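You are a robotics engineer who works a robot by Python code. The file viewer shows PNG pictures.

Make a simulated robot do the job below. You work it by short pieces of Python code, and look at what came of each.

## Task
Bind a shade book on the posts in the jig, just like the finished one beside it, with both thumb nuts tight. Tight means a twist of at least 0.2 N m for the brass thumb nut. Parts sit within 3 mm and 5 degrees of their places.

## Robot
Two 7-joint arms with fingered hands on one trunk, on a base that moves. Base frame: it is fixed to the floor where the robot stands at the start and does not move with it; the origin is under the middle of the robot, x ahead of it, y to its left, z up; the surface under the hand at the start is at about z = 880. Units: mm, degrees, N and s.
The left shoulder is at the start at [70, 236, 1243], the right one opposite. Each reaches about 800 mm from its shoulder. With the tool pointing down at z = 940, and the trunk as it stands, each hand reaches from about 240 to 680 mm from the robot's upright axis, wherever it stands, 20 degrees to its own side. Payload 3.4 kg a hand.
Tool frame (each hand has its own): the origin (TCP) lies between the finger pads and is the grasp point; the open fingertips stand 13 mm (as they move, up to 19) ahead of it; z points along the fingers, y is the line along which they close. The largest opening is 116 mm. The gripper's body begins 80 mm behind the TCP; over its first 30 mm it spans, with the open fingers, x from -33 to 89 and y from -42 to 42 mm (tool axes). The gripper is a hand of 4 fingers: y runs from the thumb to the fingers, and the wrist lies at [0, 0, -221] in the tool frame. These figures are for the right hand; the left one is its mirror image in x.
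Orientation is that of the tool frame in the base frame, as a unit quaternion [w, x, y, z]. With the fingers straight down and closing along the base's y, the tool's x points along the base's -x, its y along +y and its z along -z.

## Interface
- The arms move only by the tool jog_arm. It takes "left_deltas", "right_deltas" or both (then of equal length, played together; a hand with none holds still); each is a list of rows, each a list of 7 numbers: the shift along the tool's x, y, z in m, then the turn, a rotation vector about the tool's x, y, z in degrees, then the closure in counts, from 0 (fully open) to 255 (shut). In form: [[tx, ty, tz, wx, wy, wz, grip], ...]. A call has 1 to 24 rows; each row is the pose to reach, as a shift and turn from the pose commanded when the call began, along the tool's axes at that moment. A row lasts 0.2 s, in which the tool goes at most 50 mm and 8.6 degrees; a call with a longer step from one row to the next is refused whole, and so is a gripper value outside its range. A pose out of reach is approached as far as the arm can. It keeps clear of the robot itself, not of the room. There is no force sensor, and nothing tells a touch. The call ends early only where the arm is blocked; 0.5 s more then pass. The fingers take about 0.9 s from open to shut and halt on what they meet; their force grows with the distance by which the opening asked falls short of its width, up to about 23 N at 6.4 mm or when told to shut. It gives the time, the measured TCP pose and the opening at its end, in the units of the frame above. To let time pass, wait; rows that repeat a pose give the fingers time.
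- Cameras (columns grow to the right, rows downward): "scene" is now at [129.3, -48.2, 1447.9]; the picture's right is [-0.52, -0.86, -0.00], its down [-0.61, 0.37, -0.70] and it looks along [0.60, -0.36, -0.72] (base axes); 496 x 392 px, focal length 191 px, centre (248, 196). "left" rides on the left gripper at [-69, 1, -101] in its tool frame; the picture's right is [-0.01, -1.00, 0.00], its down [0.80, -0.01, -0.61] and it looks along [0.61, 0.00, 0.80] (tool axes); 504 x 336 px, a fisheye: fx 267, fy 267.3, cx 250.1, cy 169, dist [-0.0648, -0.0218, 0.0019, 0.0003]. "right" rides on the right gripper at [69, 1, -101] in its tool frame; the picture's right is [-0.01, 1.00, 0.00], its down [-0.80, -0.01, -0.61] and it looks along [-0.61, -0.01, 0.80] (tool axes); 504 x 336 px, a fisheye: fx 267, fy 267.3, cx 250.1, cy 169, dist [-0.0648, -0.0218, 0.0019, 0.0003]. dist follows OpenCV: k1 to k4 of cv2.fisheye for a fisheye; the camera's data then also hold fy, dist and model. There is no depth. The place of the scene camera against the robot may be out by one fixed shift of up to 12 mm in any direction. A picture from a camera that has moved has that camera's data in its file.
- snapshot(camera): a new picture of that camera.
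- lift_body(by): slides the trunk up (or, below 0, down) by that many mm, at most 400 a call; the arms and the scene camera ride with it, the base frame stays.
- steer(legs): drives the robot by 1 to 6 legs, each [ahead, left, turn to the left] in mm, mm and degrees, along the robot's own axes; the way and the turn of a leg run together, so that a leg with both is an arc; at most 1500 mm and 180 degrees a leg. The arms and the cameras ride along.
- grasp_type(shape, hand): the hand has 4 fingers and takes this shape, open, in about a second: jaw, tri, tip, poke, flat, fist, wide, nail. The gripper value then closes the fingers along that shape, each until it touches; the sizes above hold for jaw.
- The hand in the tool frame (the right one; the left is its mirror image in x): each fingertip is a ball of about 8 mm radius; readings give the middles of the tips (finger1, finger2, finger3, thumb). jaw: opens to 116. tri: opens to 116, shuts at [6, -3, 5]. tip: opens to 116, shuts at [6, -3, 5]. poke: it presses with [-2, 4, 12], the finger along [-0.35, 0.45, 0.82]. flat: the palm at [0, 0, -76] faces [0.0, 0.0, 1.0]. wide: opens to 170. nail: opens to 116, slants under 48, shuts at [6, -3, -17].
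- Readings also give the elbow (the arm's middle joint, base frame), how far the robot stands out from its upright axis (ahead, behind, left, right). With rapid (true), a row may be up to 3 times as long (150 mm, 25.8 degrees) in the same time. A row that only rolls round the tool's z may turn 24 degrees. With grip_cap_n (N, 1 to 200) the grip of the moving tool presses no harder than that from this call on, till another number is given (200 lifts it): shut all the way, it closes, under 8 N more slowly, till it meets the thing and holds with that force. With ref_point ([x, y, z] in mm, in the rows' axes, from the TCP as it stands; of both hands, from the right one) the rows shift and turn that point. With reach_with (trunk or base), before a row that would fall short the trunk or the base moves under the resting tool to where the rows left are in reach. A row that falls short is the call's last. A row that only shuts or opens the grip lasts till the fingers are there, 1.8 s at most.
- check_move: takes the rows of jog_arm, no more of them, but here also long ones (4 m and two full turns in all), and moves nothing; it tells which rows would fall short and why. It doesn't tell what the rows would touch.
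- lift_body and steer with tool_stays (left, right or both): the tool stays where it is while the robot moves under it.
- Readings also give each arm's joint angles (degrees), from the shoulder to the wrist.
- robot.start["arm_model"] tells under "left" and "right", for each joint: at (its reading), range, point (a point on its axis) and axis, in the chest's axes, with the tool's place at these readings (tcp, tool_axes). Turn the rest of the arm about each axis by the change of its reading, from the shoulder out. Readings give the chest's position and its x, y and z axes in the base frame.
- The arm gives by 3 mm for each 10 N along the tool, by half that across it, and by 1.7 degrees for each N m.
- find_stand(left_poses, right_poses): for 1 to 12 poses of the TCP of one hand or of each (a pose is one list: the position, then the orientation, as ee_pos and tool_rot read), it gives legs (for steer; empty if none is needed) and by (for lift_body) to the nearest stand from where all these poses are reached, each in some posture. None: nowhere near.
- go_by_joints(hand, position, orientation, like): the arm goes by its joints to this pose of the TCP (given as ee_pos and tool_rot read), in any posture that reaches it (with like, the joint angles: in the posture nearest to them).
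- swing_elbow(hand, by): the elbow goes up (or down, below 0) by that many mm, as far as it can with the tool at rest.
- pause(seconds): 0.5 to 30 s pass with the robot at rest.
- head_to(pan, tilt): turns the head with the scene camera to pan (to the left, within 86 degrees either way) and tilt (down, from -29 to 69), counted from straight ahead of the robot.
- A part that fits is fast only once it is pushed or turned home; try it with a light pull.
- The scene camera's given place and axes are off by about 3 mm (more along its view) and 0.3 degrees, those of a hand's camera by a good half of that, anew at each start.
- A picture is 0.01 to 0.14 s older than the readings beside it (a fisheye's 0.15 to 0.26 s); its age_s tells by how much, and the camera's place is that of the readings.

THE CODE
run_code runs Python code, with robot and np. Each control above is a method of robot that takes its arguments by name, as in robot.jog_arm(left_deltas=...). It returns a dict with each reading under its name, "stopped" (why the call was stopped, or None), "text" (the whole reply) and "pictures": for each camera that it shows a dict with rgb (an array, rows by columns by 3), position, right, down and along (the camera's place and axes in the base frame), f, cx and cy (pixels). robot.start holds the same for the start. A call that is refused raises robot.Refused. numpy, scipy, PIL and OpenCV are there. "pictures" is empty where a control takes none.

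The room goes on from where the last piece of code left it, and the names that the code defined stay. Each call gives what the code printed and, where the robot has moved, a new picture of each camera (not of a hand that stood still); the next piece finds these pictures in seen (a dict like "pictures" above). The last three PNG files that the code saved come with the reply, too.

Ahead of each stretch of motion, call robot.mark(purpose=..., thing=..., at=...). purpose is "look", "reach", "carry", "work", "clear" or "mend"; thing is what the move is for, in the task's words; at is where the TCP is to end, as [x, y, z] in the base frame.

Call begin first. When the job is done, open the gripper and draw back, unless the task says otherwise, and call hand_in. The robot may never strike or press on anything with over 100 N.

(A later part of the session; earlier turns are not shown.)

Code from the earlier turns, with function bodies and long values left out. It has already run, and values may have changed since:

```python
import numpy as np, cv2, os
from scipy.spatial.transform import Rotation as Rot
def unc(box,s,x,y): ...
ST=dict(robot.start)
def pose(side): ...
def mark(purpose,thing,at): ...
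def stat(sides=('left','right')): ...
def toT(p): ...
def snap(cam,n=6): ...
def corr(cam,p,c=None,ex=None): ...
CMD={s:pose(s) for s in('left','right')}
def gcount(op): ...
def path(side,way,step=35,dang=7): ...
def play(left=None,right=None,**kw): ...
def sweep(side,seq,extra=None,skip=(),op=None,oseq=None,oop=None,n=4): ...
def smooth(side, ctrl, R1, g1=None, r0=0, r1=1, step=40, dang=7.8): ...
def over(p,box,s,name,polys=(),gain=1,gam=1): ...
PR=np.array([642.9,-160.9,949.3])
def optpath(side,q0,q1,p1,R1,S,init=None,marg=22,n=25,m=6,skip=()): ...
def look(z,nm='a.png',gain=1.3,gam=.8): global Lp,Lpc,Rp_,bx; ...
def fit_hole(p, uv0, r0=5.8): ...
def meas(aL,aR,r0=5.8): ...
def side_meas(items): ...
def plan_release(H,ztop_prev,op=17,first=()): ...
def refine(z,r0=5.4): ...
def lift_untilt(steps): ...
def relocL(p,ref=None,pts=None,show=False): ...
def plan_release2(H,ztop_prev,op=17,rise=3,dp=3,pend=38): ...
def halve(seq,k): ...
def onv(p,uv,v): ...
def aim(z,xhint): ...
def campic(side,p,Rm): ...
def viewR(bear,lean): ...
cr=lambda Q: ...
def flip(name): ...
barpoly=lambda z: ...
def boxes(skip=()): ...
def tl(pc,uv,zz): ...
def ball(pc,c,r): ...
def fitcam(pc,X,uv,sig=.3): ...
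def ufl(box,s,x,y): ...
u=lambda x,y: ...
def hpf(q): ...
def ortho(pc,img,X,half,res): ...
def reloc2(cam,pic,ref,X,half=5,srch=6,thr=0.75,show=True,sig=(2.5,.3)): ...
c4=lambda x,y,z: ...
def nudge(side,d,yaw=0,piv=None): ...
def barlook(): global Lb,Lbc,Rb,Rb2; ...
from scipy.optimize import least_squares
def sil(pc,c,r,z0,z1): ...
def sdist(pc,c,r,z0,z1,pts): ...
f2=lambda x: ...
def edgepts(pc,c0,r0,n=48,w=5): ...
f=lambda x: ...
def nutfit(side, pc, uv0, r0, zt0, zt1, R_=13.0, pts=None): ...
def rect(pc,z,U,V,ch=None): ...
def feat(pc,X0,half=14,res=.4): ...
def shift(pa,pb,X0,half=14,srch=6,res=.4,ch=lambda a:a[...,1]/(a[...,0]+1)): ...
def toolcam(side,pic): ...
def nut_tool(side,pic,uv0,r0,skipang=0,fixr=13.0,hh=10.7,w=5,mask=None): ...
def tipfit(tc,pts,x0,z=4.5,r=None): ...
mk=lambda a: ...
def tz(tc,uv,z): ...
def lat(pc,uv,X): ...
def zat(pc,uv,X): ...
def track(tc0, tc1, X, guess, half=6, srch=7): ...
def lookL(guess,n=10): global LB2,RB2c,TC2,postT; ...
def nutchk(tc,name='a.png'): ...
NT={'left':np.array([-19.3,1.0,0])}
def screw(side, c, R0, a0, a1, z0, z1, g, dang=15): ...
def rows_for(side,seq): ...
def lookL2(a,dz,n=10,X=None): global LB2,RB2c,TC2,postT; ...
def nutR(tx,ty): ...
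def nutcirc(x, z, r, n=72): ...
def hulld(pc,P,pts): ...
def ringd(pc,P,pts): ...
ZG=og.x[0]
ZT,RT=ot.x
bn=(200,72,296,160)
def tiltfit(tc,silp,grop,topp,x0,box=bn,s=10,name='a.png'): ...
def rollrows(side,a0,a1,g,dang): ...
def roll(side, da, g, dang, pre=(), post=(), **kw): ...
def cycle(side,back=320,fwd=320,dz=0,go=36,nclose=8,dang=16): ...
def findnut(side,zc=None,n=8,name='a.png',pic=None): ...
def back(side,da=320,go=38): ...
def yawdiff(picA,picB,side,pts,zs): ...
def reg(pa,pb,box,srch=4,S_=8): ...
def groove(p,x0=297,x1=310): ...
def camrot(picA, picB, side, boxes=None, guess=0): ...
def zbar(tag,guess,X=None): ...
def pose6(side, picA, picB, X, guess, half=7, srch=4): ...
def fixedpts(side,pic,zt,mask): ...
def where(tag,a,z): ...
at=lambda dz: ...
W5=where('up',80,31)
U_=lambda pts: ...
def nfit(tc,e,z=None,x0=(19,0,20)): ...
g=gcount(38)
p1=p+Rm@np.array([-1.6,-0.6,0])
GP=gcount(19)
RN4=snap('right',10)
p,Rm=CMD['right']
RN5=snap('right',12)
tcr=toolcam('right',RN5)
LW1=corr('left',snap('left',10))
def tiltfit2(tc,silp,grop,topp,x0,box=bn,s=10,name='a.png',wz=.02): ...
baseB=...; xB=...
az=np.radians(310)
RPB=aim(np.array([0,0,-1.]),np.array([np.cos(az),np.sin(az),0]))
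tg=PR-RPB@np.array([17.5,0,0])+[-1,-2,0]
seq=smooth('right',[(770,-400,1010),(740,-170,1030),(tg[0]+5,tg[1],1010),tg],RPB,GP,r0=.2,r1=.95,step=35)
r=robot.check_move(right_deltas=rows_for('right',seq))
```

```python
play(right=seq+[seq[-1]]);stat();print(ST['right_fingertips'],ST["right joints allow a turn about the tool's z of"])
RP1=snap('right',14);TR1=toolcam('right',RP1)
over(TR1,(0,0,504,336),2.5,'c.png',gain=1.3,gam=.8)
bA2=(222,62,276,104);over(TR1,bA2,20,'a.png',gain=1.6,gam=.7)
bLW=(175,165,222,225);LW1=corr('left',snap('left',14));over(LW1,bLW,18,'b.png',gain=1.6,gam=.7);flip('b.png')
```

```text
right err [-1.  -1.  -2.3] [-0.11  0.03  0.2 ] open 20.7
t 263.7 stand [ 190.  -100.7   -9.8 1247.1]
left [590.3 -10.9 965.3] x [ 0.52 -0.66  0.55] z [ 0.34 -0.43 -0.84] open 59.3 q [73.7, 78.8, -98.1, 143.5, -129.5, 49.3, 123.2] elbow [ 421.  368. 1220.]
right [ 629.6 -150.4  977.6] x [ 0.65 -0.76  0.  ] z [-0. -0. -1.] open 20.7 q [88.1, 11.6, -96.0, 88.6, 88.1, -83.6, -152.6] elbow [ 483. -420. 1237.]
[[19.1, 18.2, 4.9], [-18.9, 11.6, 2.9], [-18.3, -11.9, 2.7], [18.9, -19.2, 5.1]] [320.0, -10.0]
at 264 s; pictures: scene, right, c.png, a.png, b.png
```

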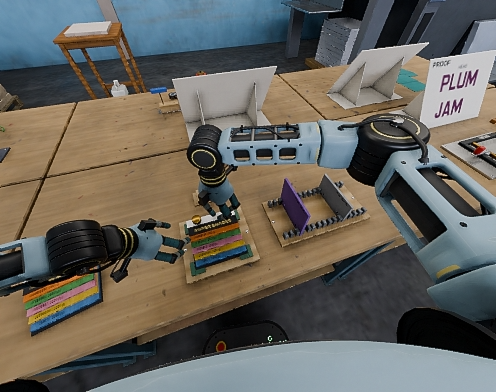

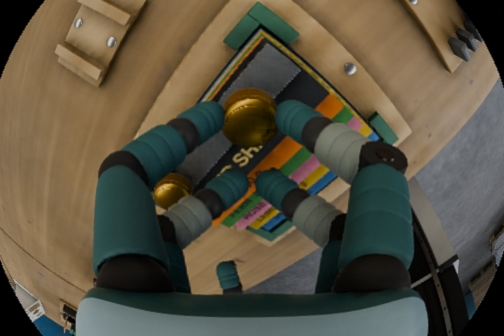

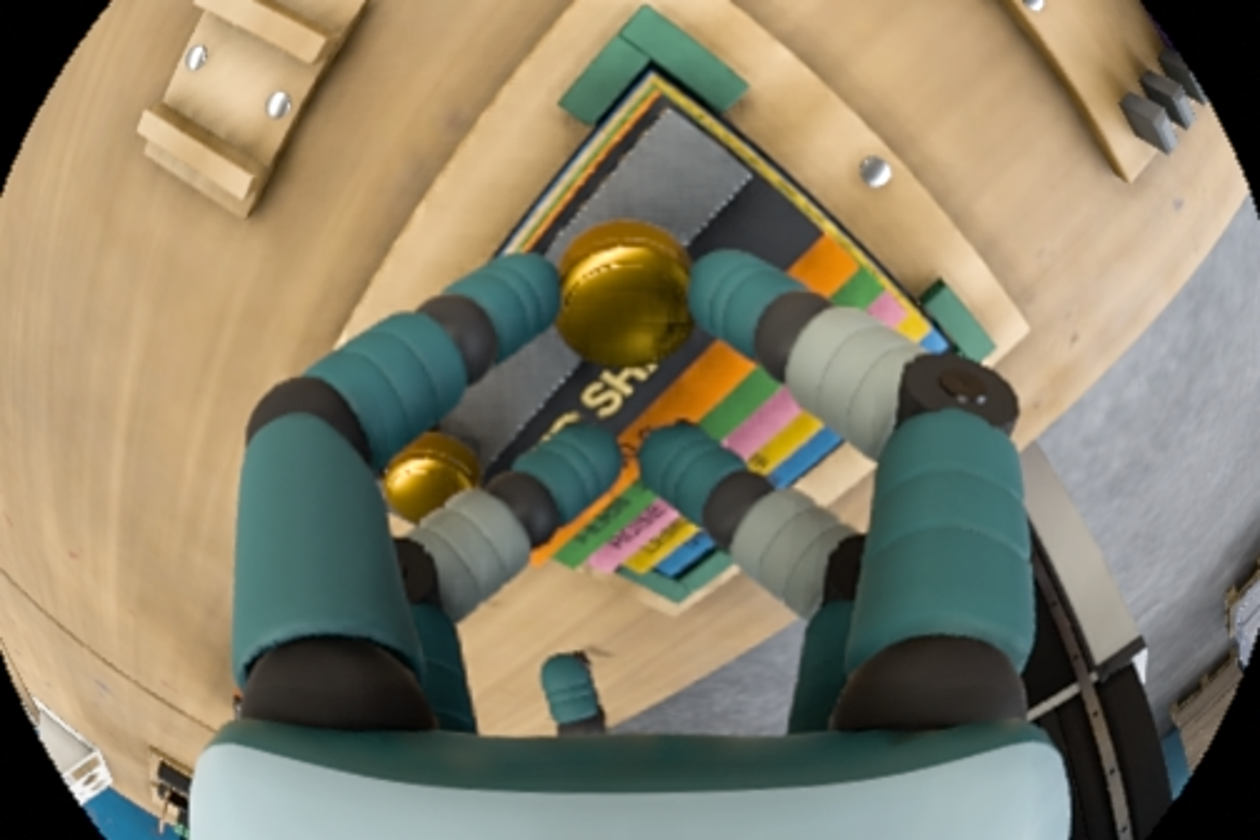

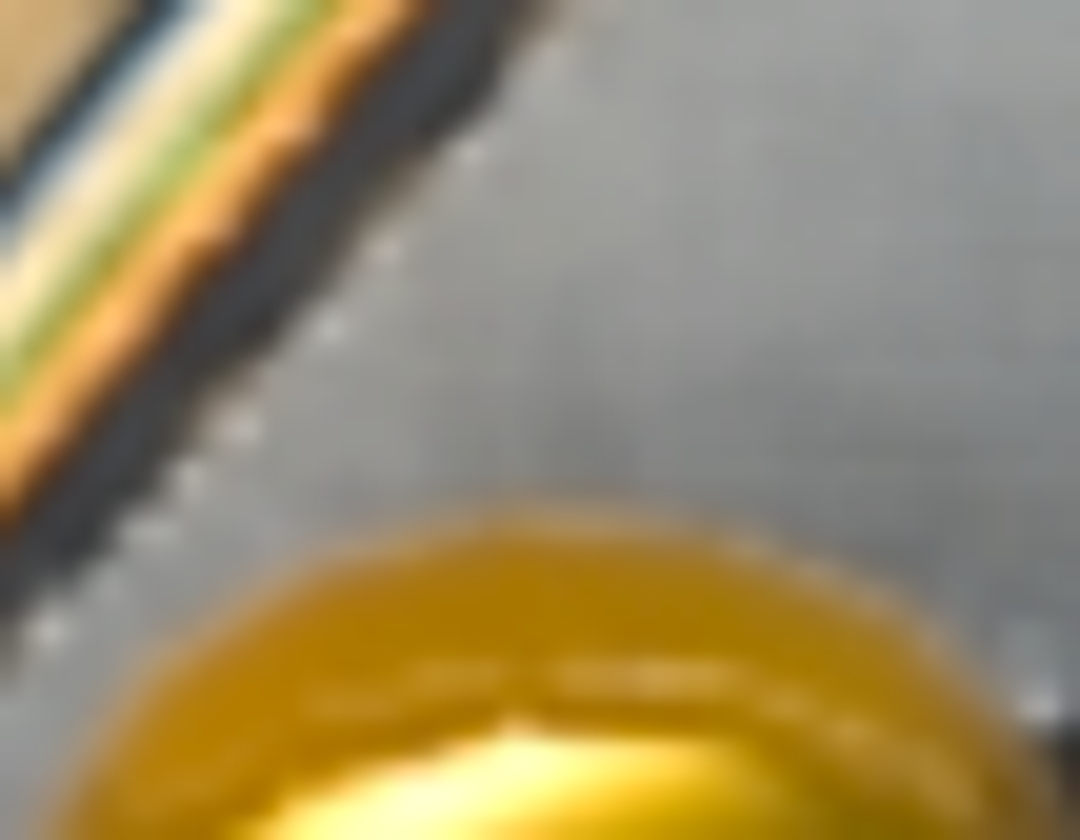

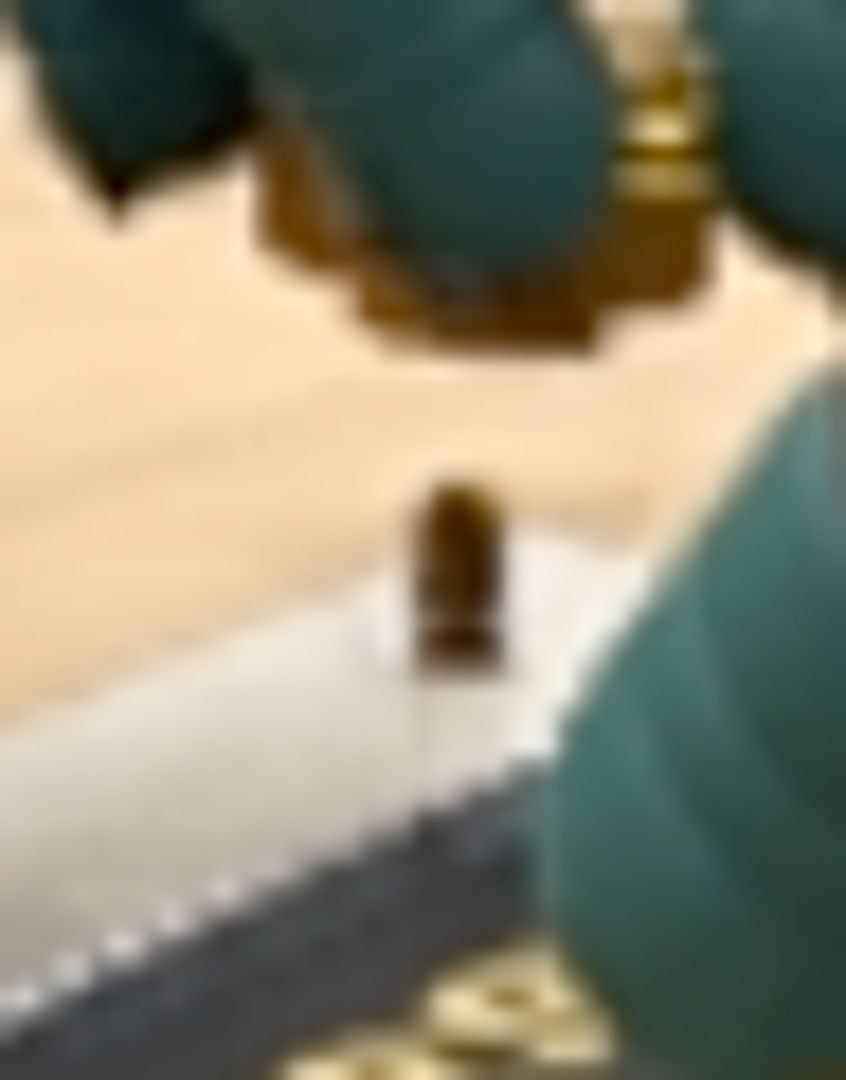

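```python
tw=toolcam('left',W5)
over(tw,(225,188,280,240),18,'a.png',gain=1.7,gam=.8)
over(tw,(218,22,288,82),14,'b.png',gain=1.7,gam=.8)
over(TR1,(235,28,315,100),13,'c.png',gain=1.6,gam=.8)
```

```text
at 264 s; pictures: a.png, b.png, c.png
```

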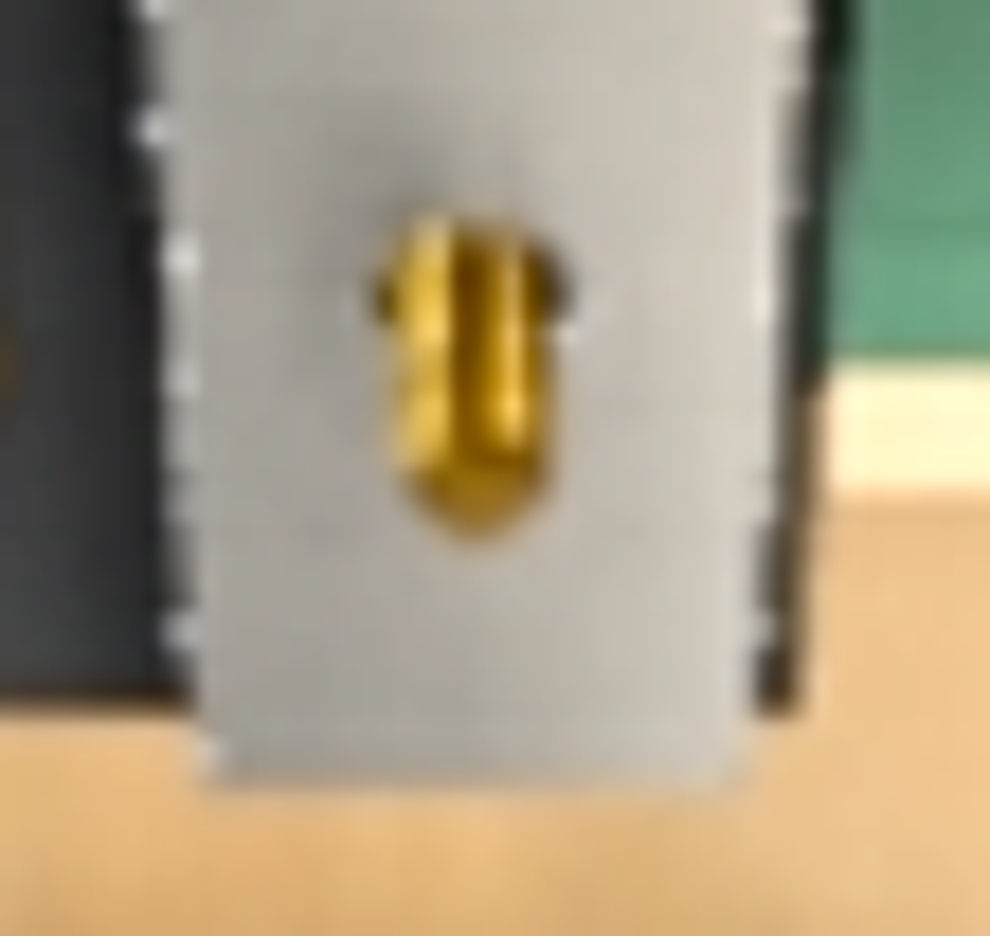

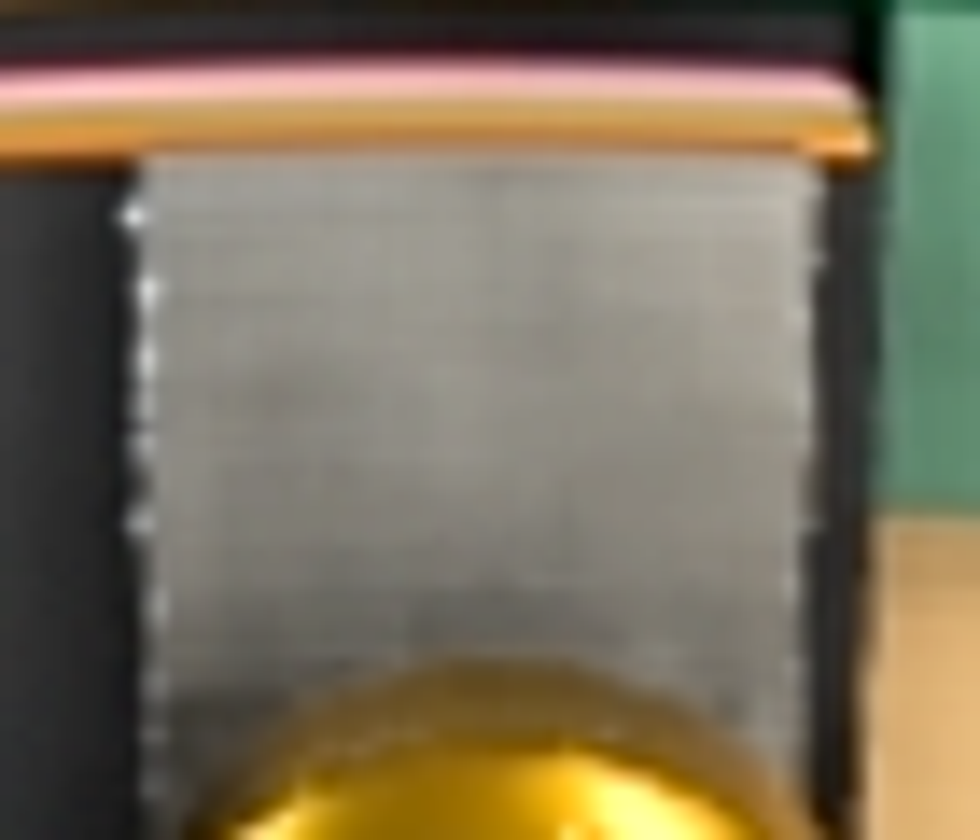

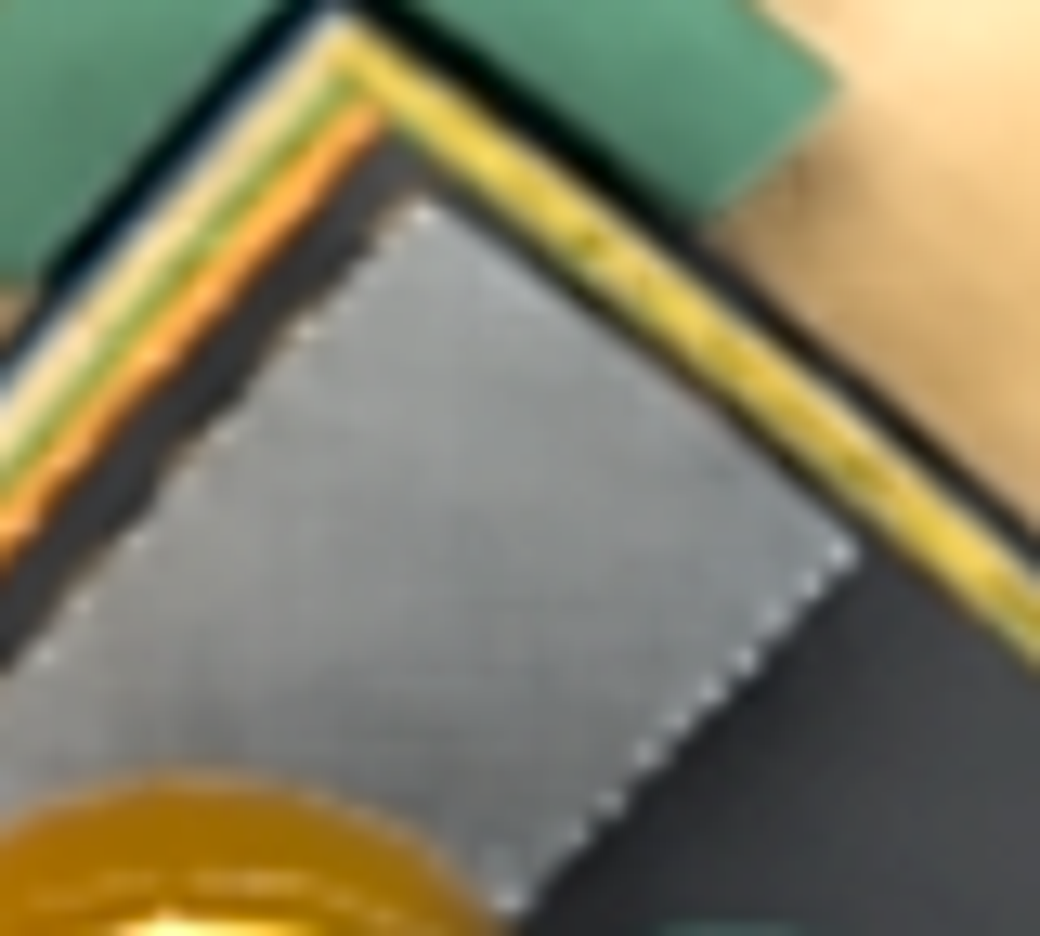

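```python
b1=(225,188,280,240);b2=(218,22,288,82);b3=(235,28,315,100)
for z in(31,32.4,34):
    c1,c2=[tz(tw,unc(b1,18,*p),z) for p in((192,785),(750,785))];c3,c4=[tz(tw,unc(b2,14,*p),z) for p in((137,157),(822,157))]
    h=tz(tw,unc(b1,18,472,288),z);tp=tz(tw,unc(b1,18,476,497),z-11)
    u=(c1+c2-c3-c4);u/=np.linalg.norm(u);v=np.cross([0,0,1],u);e_=(c1+c2)/2
    print(z,'len',np.linalg.norm((c1+c2-c3-c4)/2).round(1),'w',np.linalg.norm(c1-c2).round(1),np.linalg.norm(c3-c4).round(1),'hole',((h-e_)@u).round(1),((h-e_)@v).round(1),'tip',((tp-e_)@u).round(1),((tp-e_)@v).round(1))
for z in(35,37,39):
    k1,k2=[tz(TR1,unc(b3,13,*p),z) for p in((421,196),(866,552))]
    s1=[tz(TR1,unc(b3,13,*p),z) for p in((298,333),(40,655))];s2=[tz(TR1,unc(b3,13,*p),z) for p in((750,668),(520,912))]+[tz(TR1,unc((0,0,504,336),2.5,490,465),z)]
    u=(s2[-1]-k2);u/=np.linalg.norm(u);u2=(s1[-1]-k1);u2/=np.linalg.norm(u2)
    print(z,'w',np.linalg.norm(k1-k2).round(2),u.round(3),u2.round(3),'post',((k1+k2)/2+31*(u+u2)/2).round(2))
n1,l1=lat(LW1,ufl(bLW,18,458,570),PR);n2,l2=lat(LW1,ufl(bLW,18,486,220),PR);n3,l3=lat(LW1,ufl(bLW,18,478,320),PR)
P,Rr=pose('right');print(n1.round(2),'nut-post',(l2-l1).round(2),(l3-l1).round(2),'dir in tool',(Rr.T@n1).round(2))
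print([round(zat(LW1,ufl(bLW,18,*p),PR),1) for p in((458,672),(458,485),(356,310),(602,335),(256,235),(715,280))])
xB2,baseB2=tiltfit2(TR1,[(500,160),(400,175),(320,222),(255,298),(600,178),(690,238),(745,310)],[],[],xB,name='a.png',wz=5) if False else (xB,baseB)
over(TR1,bn,10,'a.png',[(nutcirc(xB,z,r),'red') for z,r in((-5.35,13),(5.35,13),(ZT,RT))]+[(nutcirc(xB,ZG,13),'cyan')],gain=1.5,gam=.8)
```

```text
31 len 143.8 w 24.1 23.8 hole -30.5 0.1 tip -30.5 -0.1
32.4 len 145.3 w 24.3 24.0 hole -30.8 0.1 tip -30.7 -0.1
34 len 147.1 w 24.6 24.3 hole -31.2 0.1 tip -30.9 -0.1
35 w 23.61 [-0.77 -0.64  0.  ] [-0.79 -0.61  0.  ] post [13.5  -0.25 35.  ]
37 w 23.96 [-0.77 -0.64  0.  ] [-0.79 -0.61  0.  ] post [13.05  0.01 37.  ]
39 w 24.31 [-0.77 -0.64  0.  ] [-0.79 -0.61  0.  ] post [12.6   0.26 39.  ]
[-0.89 -0.45  0.  ] nut-post 0.43 0.29 dir in tool [-0.24  0.97  0.  ]
[np.float64(937.2), np.float64(948.2), np.float64(958.0), np.float64(957.6), np.float64(962.0), np.float64(961.4)]
at 264 s; pictures: a.png
```

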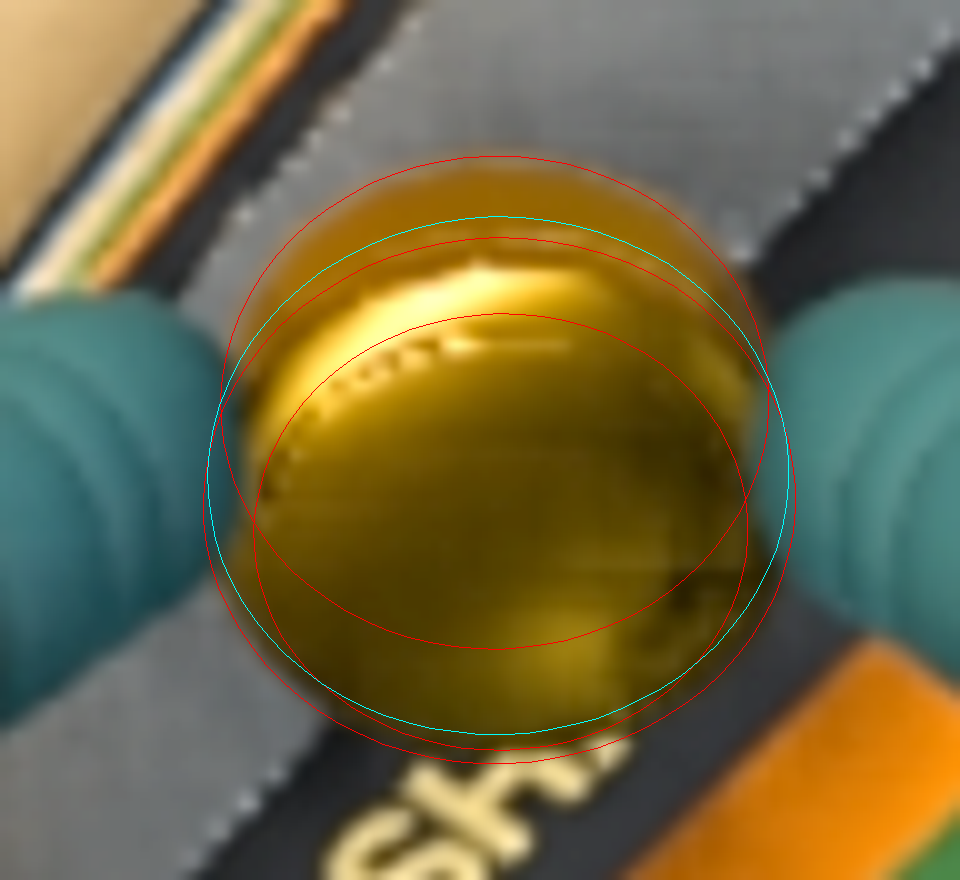

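```python
xB,baseB=tiltfit2(TR1,[(500,160),(400,175),(320,222),(255,300),(600,178),(690,238),(745,312),(228,590),(270,662),(335,715),(690,700),(765,620)],[(380,252),(470,233),(545,236),(610,250)],[(265,490),(283,455),(340,385),(380,362),(425,350),(460,345),(550,345)],[14.7,.67,7.8,0,0],wz=.5,name='c.png')
postR1=np.array([13.15,0.1,37.3])
XR=[tz(TR1,uv,z) for uv,z in(((267,43),37.3),((301,70),37.3),((329,94),41),((318,108),41),((345,110),47),((350,68),82),((260,4),76),((298,35),76),((224,41),76),((78,23),88),((111,42),88),((375,113),76))]
def lookR(guess,n=10,wait=False):
    global RPn,TRn,LWn,postR
    RPn=snap('right',n);TRn=toolcam('right',RPn);x=pose6('right',RP1,RPn,XR,guess,srch=5);c=np.r_[NT['right'][:2],0]
    postR=Rot.from_rotvec(np.radians(x[3:])).apply(postR1-c)+c+x[:3];print('post in tool',postR.round(2))
    LWn=corr('left',snap('left',n));over(LWn,bLW,18,'b.png',gain=1.6,gam=.7);flip('b.png')
    over(TRn,bn,10,'a.png',[(nutcirc(xB,z,r),'red') for z,r in((-5.35,13),(5.35,13),(ZT,RT))]+[(nutcirc(xB,ZG,13),'cyan')],gain=1.5,gam=.8)
p,Rm=CMD['right'];d=np.r_[postR1[:2]-baseB[:2],7.0];print(d)
play(right=[(p+Rm@(d*[1,1,.5]),Rm,GP)]+[(p+Rm@d,Rm,GP)]*3);lookR([*-d,0,0,0])
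```

```text
nut [14.26  0.83  8.15  0.54  2.79] base [14.72  0.74 17.49] rms 0.31
[-1.57 -0.64  7.  ]
right err [-0.5 -1.7 -0.9] [0.03 0.11 0.04] open 18.5
  n 12 of 12 scene move [ 0.72  1.12 -6.05  0.07  0.09 -0.  ] mad 0.04
post in tool [13.93  1.18 31.25]
at 265 s; pictures: scene, right, c.png, b.png, a.png
```

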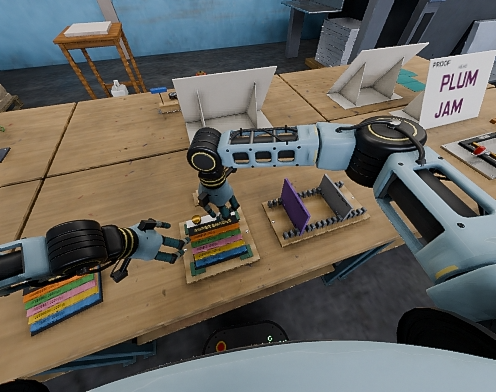

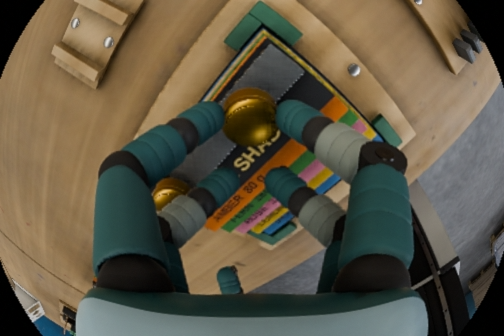

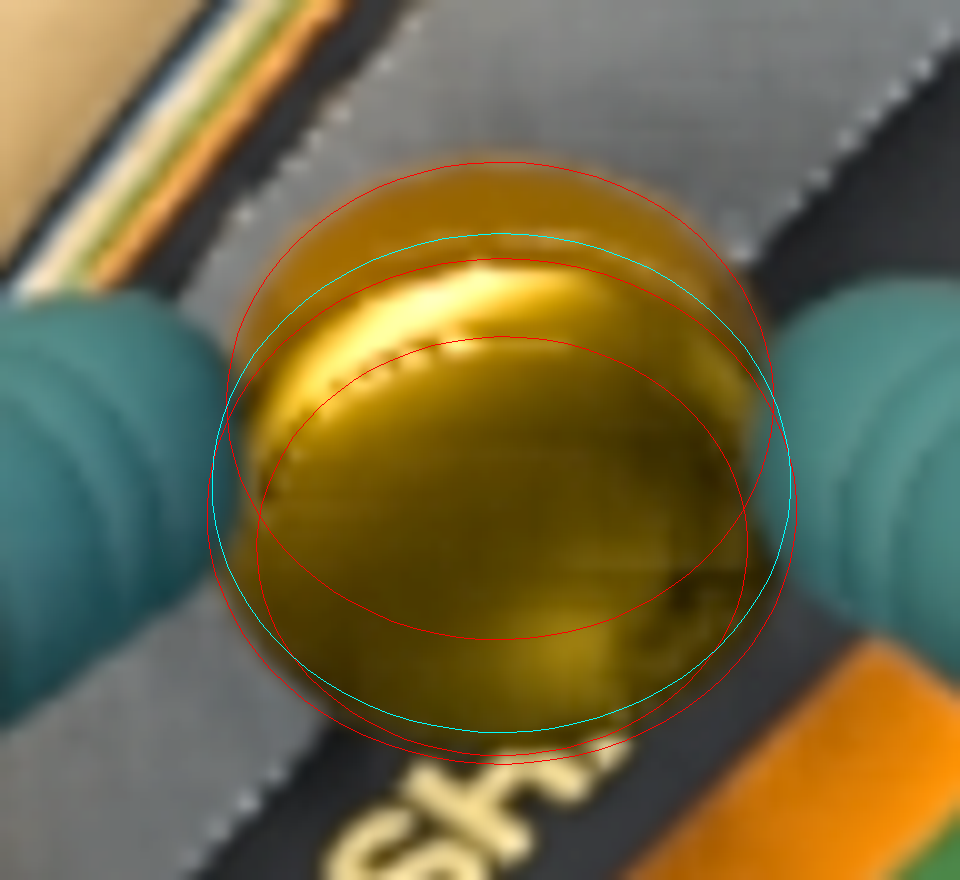

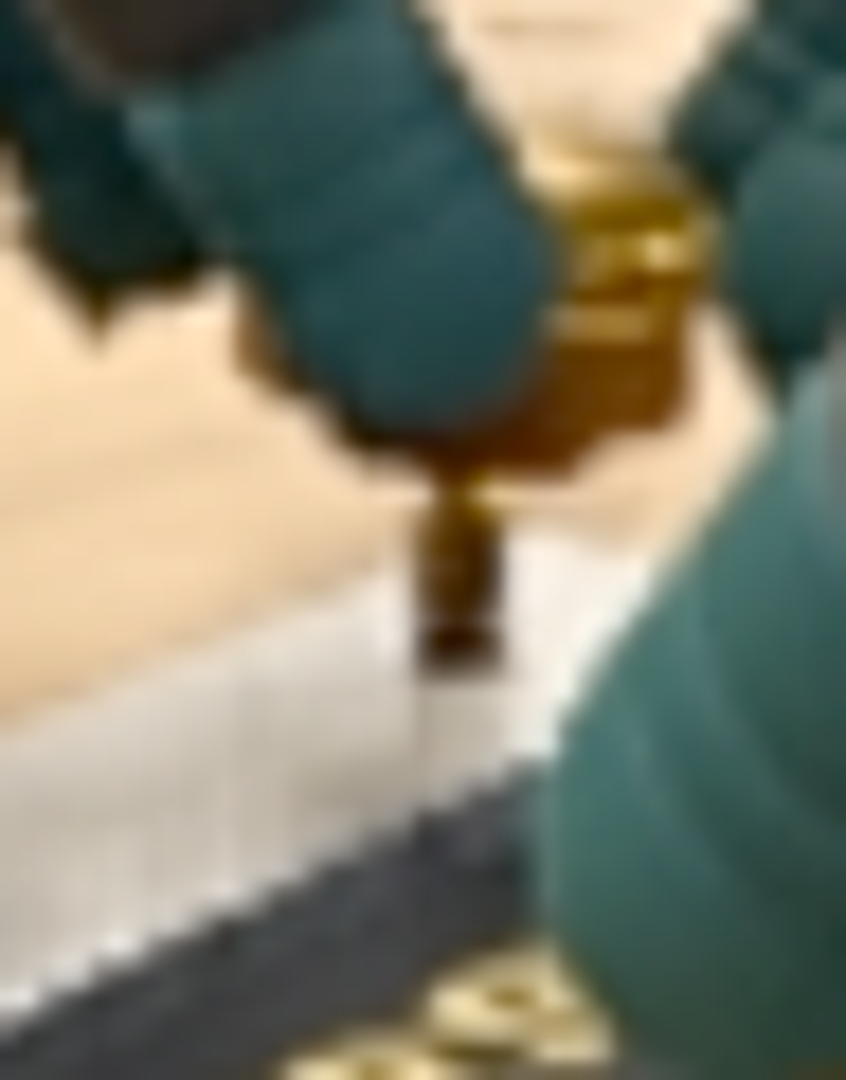

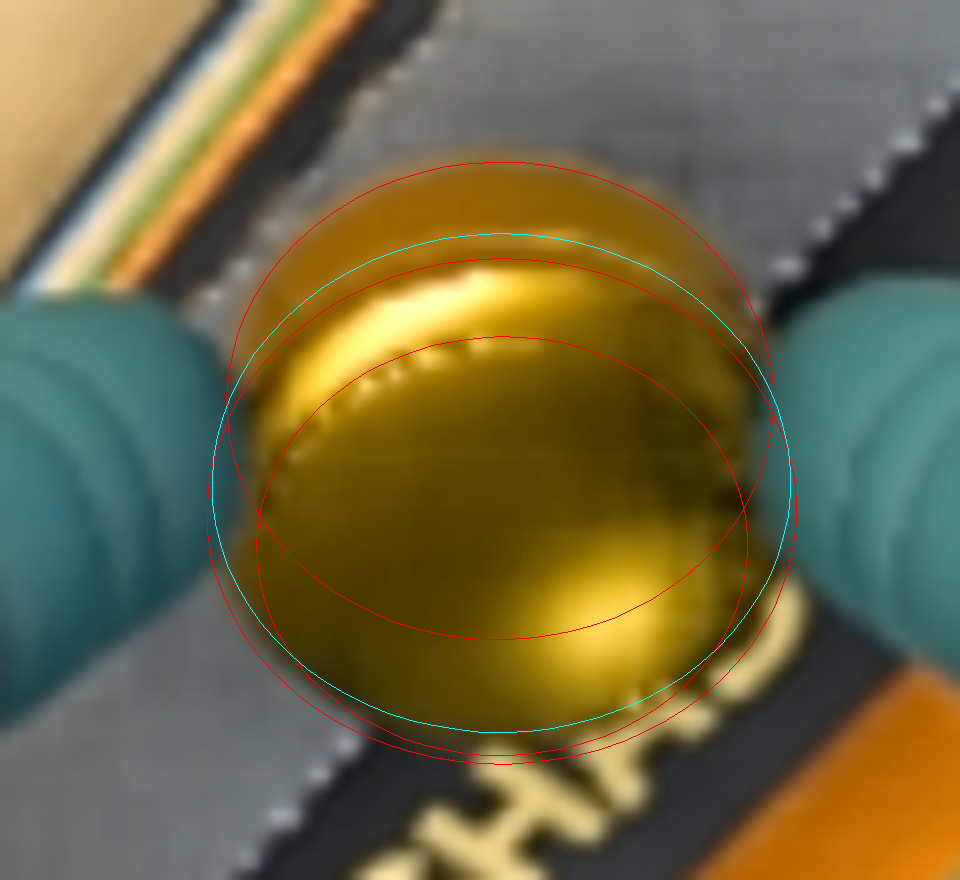

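```python
p,Rm=CMD['right'];p1=p+Rm@np.array([-0.7,0.3,0])
play(right=[(p1+[0,0,-z],Rm,GP) for z in(1,2.5,4,5.5,5.5,5.5)]);print(ST['right_fingertips']);lookR([1.5,.8,-11,0,0,0])
```

```text
right err [ 0.1 -0.   0.4] [ 0.   -0.    0.11] open 20.6
[[19.1, 18.2, 4.9], [-19.2, 10.7, 1.8], [-18.9, -11.0, 1.6], [18.9, -18.4, 4.2]]
  n 12 of 12 scene move [ 2.06  0.91 -9.89 -0.03  0.01  0.01] mad 0.04
post in tool [15.22  1.03 27.42]
at 267 s; pictures: scene, right, b.png, a.png
```

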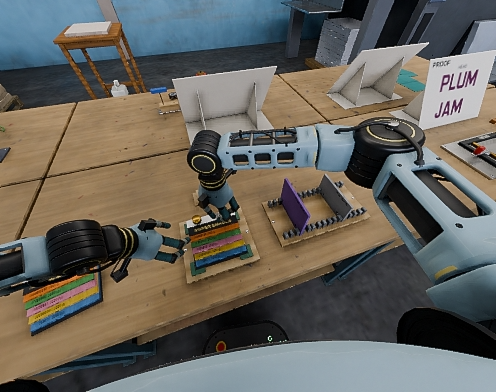

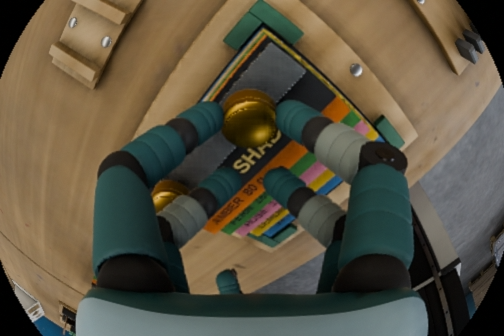

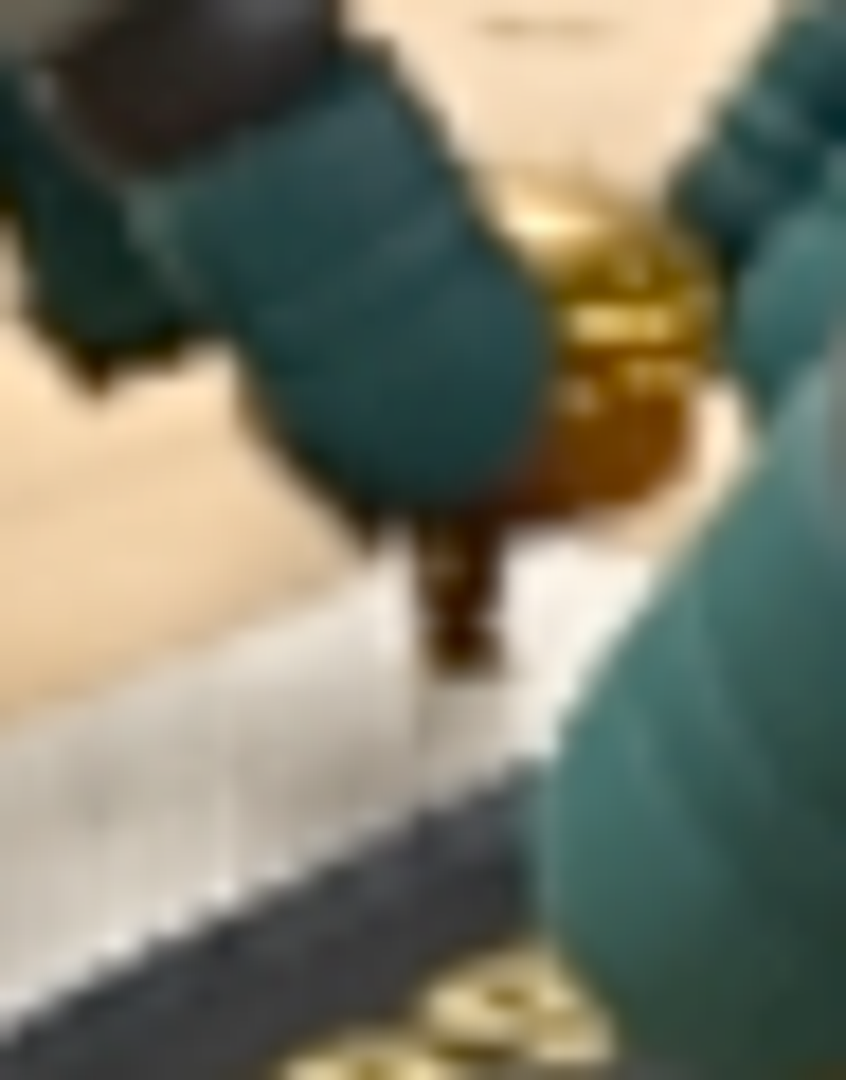

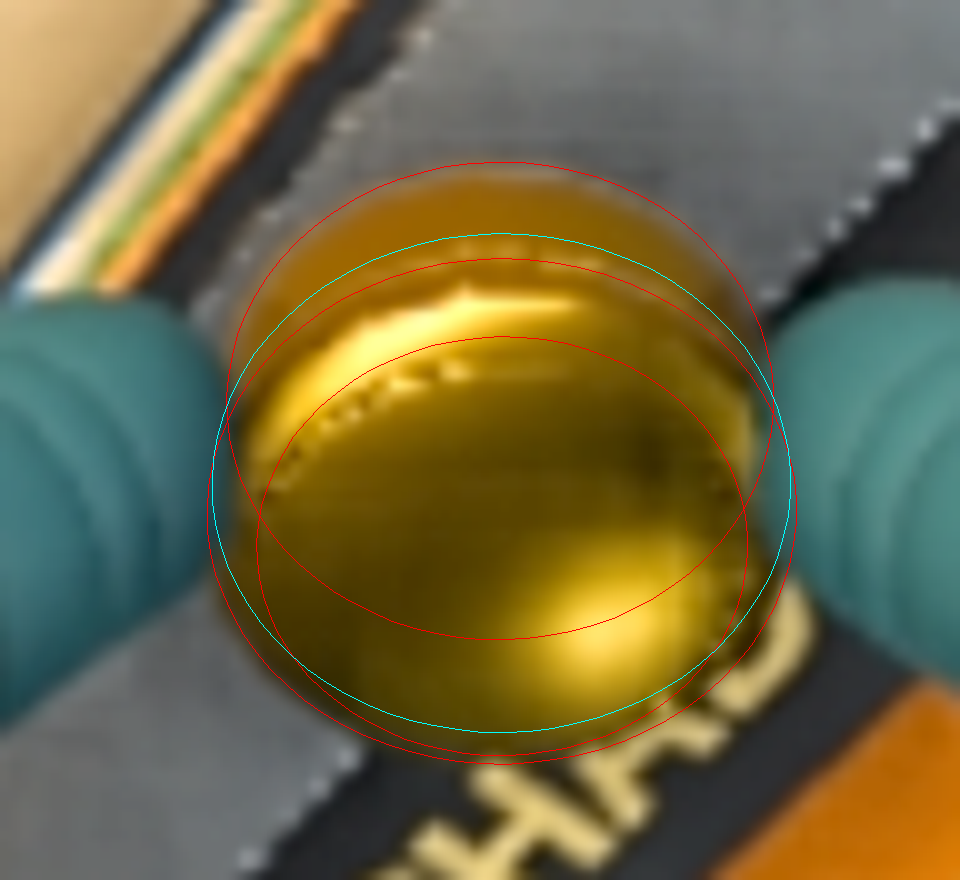

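```python
NT['right']=np.array([17.6,-0.7,0])
p,Rm=CMD['right'];CR=p+Rm@(NT['right']+[1.5,0.2,0]);z0=p[2]
mark('work','second brass thumb nut',np.r_[CR[:2],955])
play(right=[(p+Rm@np.array([1.5,0.2,0]),Rm,GP)]+screw('right',CR,RPB,0,75,z0,z0-2.0,GP,8.4));print(ST['right_fingertips'])
def lookR2(a,z,n=10):
    global RPn,TRn,LWn,postR
    RPn=snap('right',n);TRn=toolcam('right',RPn);c=np.r_[NT['right'][:2],0];R_=Rot.from_rotvec(np.radians([0,0,-a]));t=np.array([14.5,1,z])-R_.apply(postR1-c)-c
    try:
        x=pose6('right',RP1,RPn,XR,[*t,0,0,-a],srch=5);postR=Rot.from_rotvec(np.radians(x[3:])).apply(postR1-c)+c+x[:3];print('post in tool',postR.round(2))
    except Exception as e: print('no track',e)
    LWn=corr('left',snap('left',n));over(LWn,bLW,18,'b.png',gain=1.6,gam=.7);flip('b.png')
    x0=np.r_[14.3,.8,7.5,0,0];over(TRn,bn,10,'a.png',[(nutcirc(x0,z,r),'red') for z,r in((-5.35,13),(5.35,13),(ZT,RT))]+[(nutcirc(x0,ZG,13),'cyan')],gain=1.5,gam=.8)
lookR2(75,25)
```

```text
right err [ 0.  -0.5 -1.3] [-0.18 -0.14  0.23] open 19.7
[[19.0, 18.3, 5.6], [-19.4, 13.2, 2.7], [-18.9, -13.0, 2.6], [19.2, -19.3, 5.1]]
  n 4 of 12 scene move [ -1.25  -2.72 -14.79   0.09  -0.19 -71.53] mad 0.06
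post in tool [15.57  1.07 22.51]
at 270 s; pictures: scene, right, b.png, a.png
```

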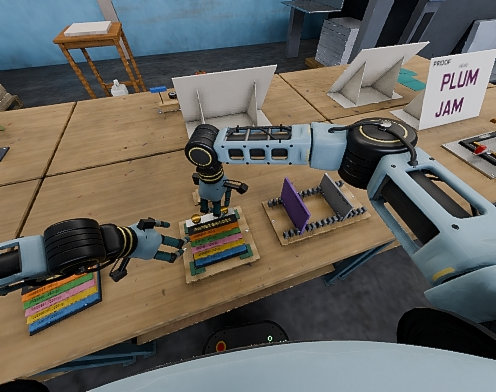

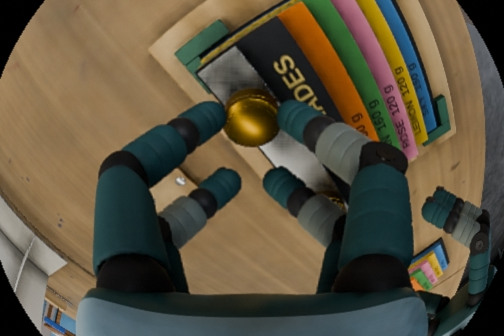

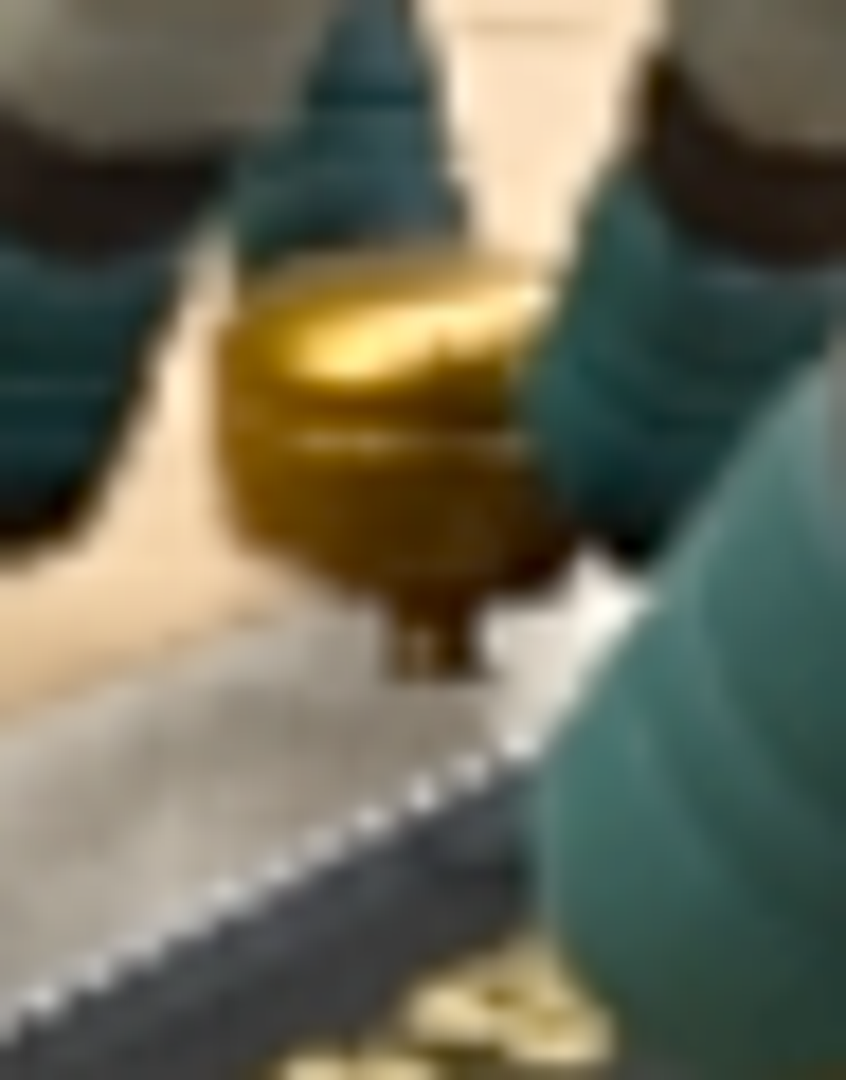

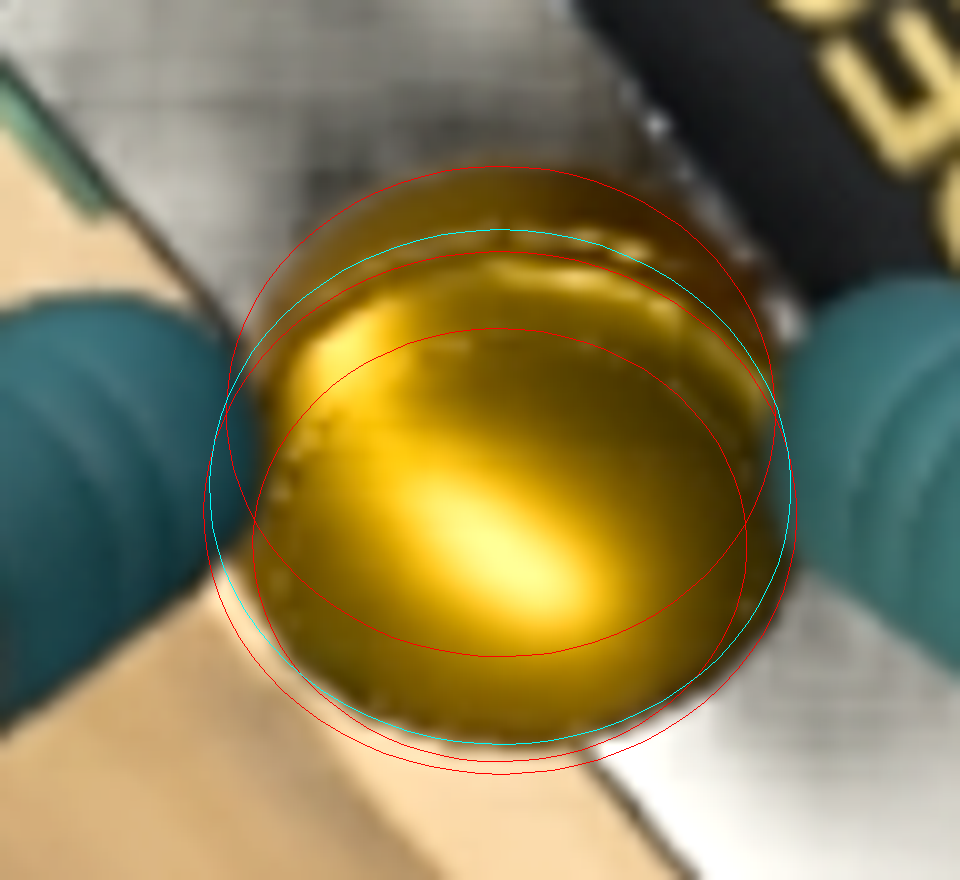

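```python
p,Rm=CMD['right'];CR=CR+Rm@np.array([1.0,0,0]);z0=p[2];NT['right']=np.array([18.0,-0.3,0])
seq=screw('right',CR,RPB,75,190,z0-.5,z0-2.5,GP,8.4)
play(right=seq+[seq[-1]]);print(ST['right_fingertips']);lookR2(190,21)
```

```text
right err [-1.1  0.1  0.5] [ 0.11 -0.04  0.07] open 20.4
[[19.3, 19.9, 5.9], [-20.3, 14.7, 4.3], [-18.1, -15.7, 3.9], [19.2, -19.3, 5.1]]
no track operands could not be broadcast together with shapes (0,) (3,)
at 273 s; pictures: scene, right, b.png, a.png
```

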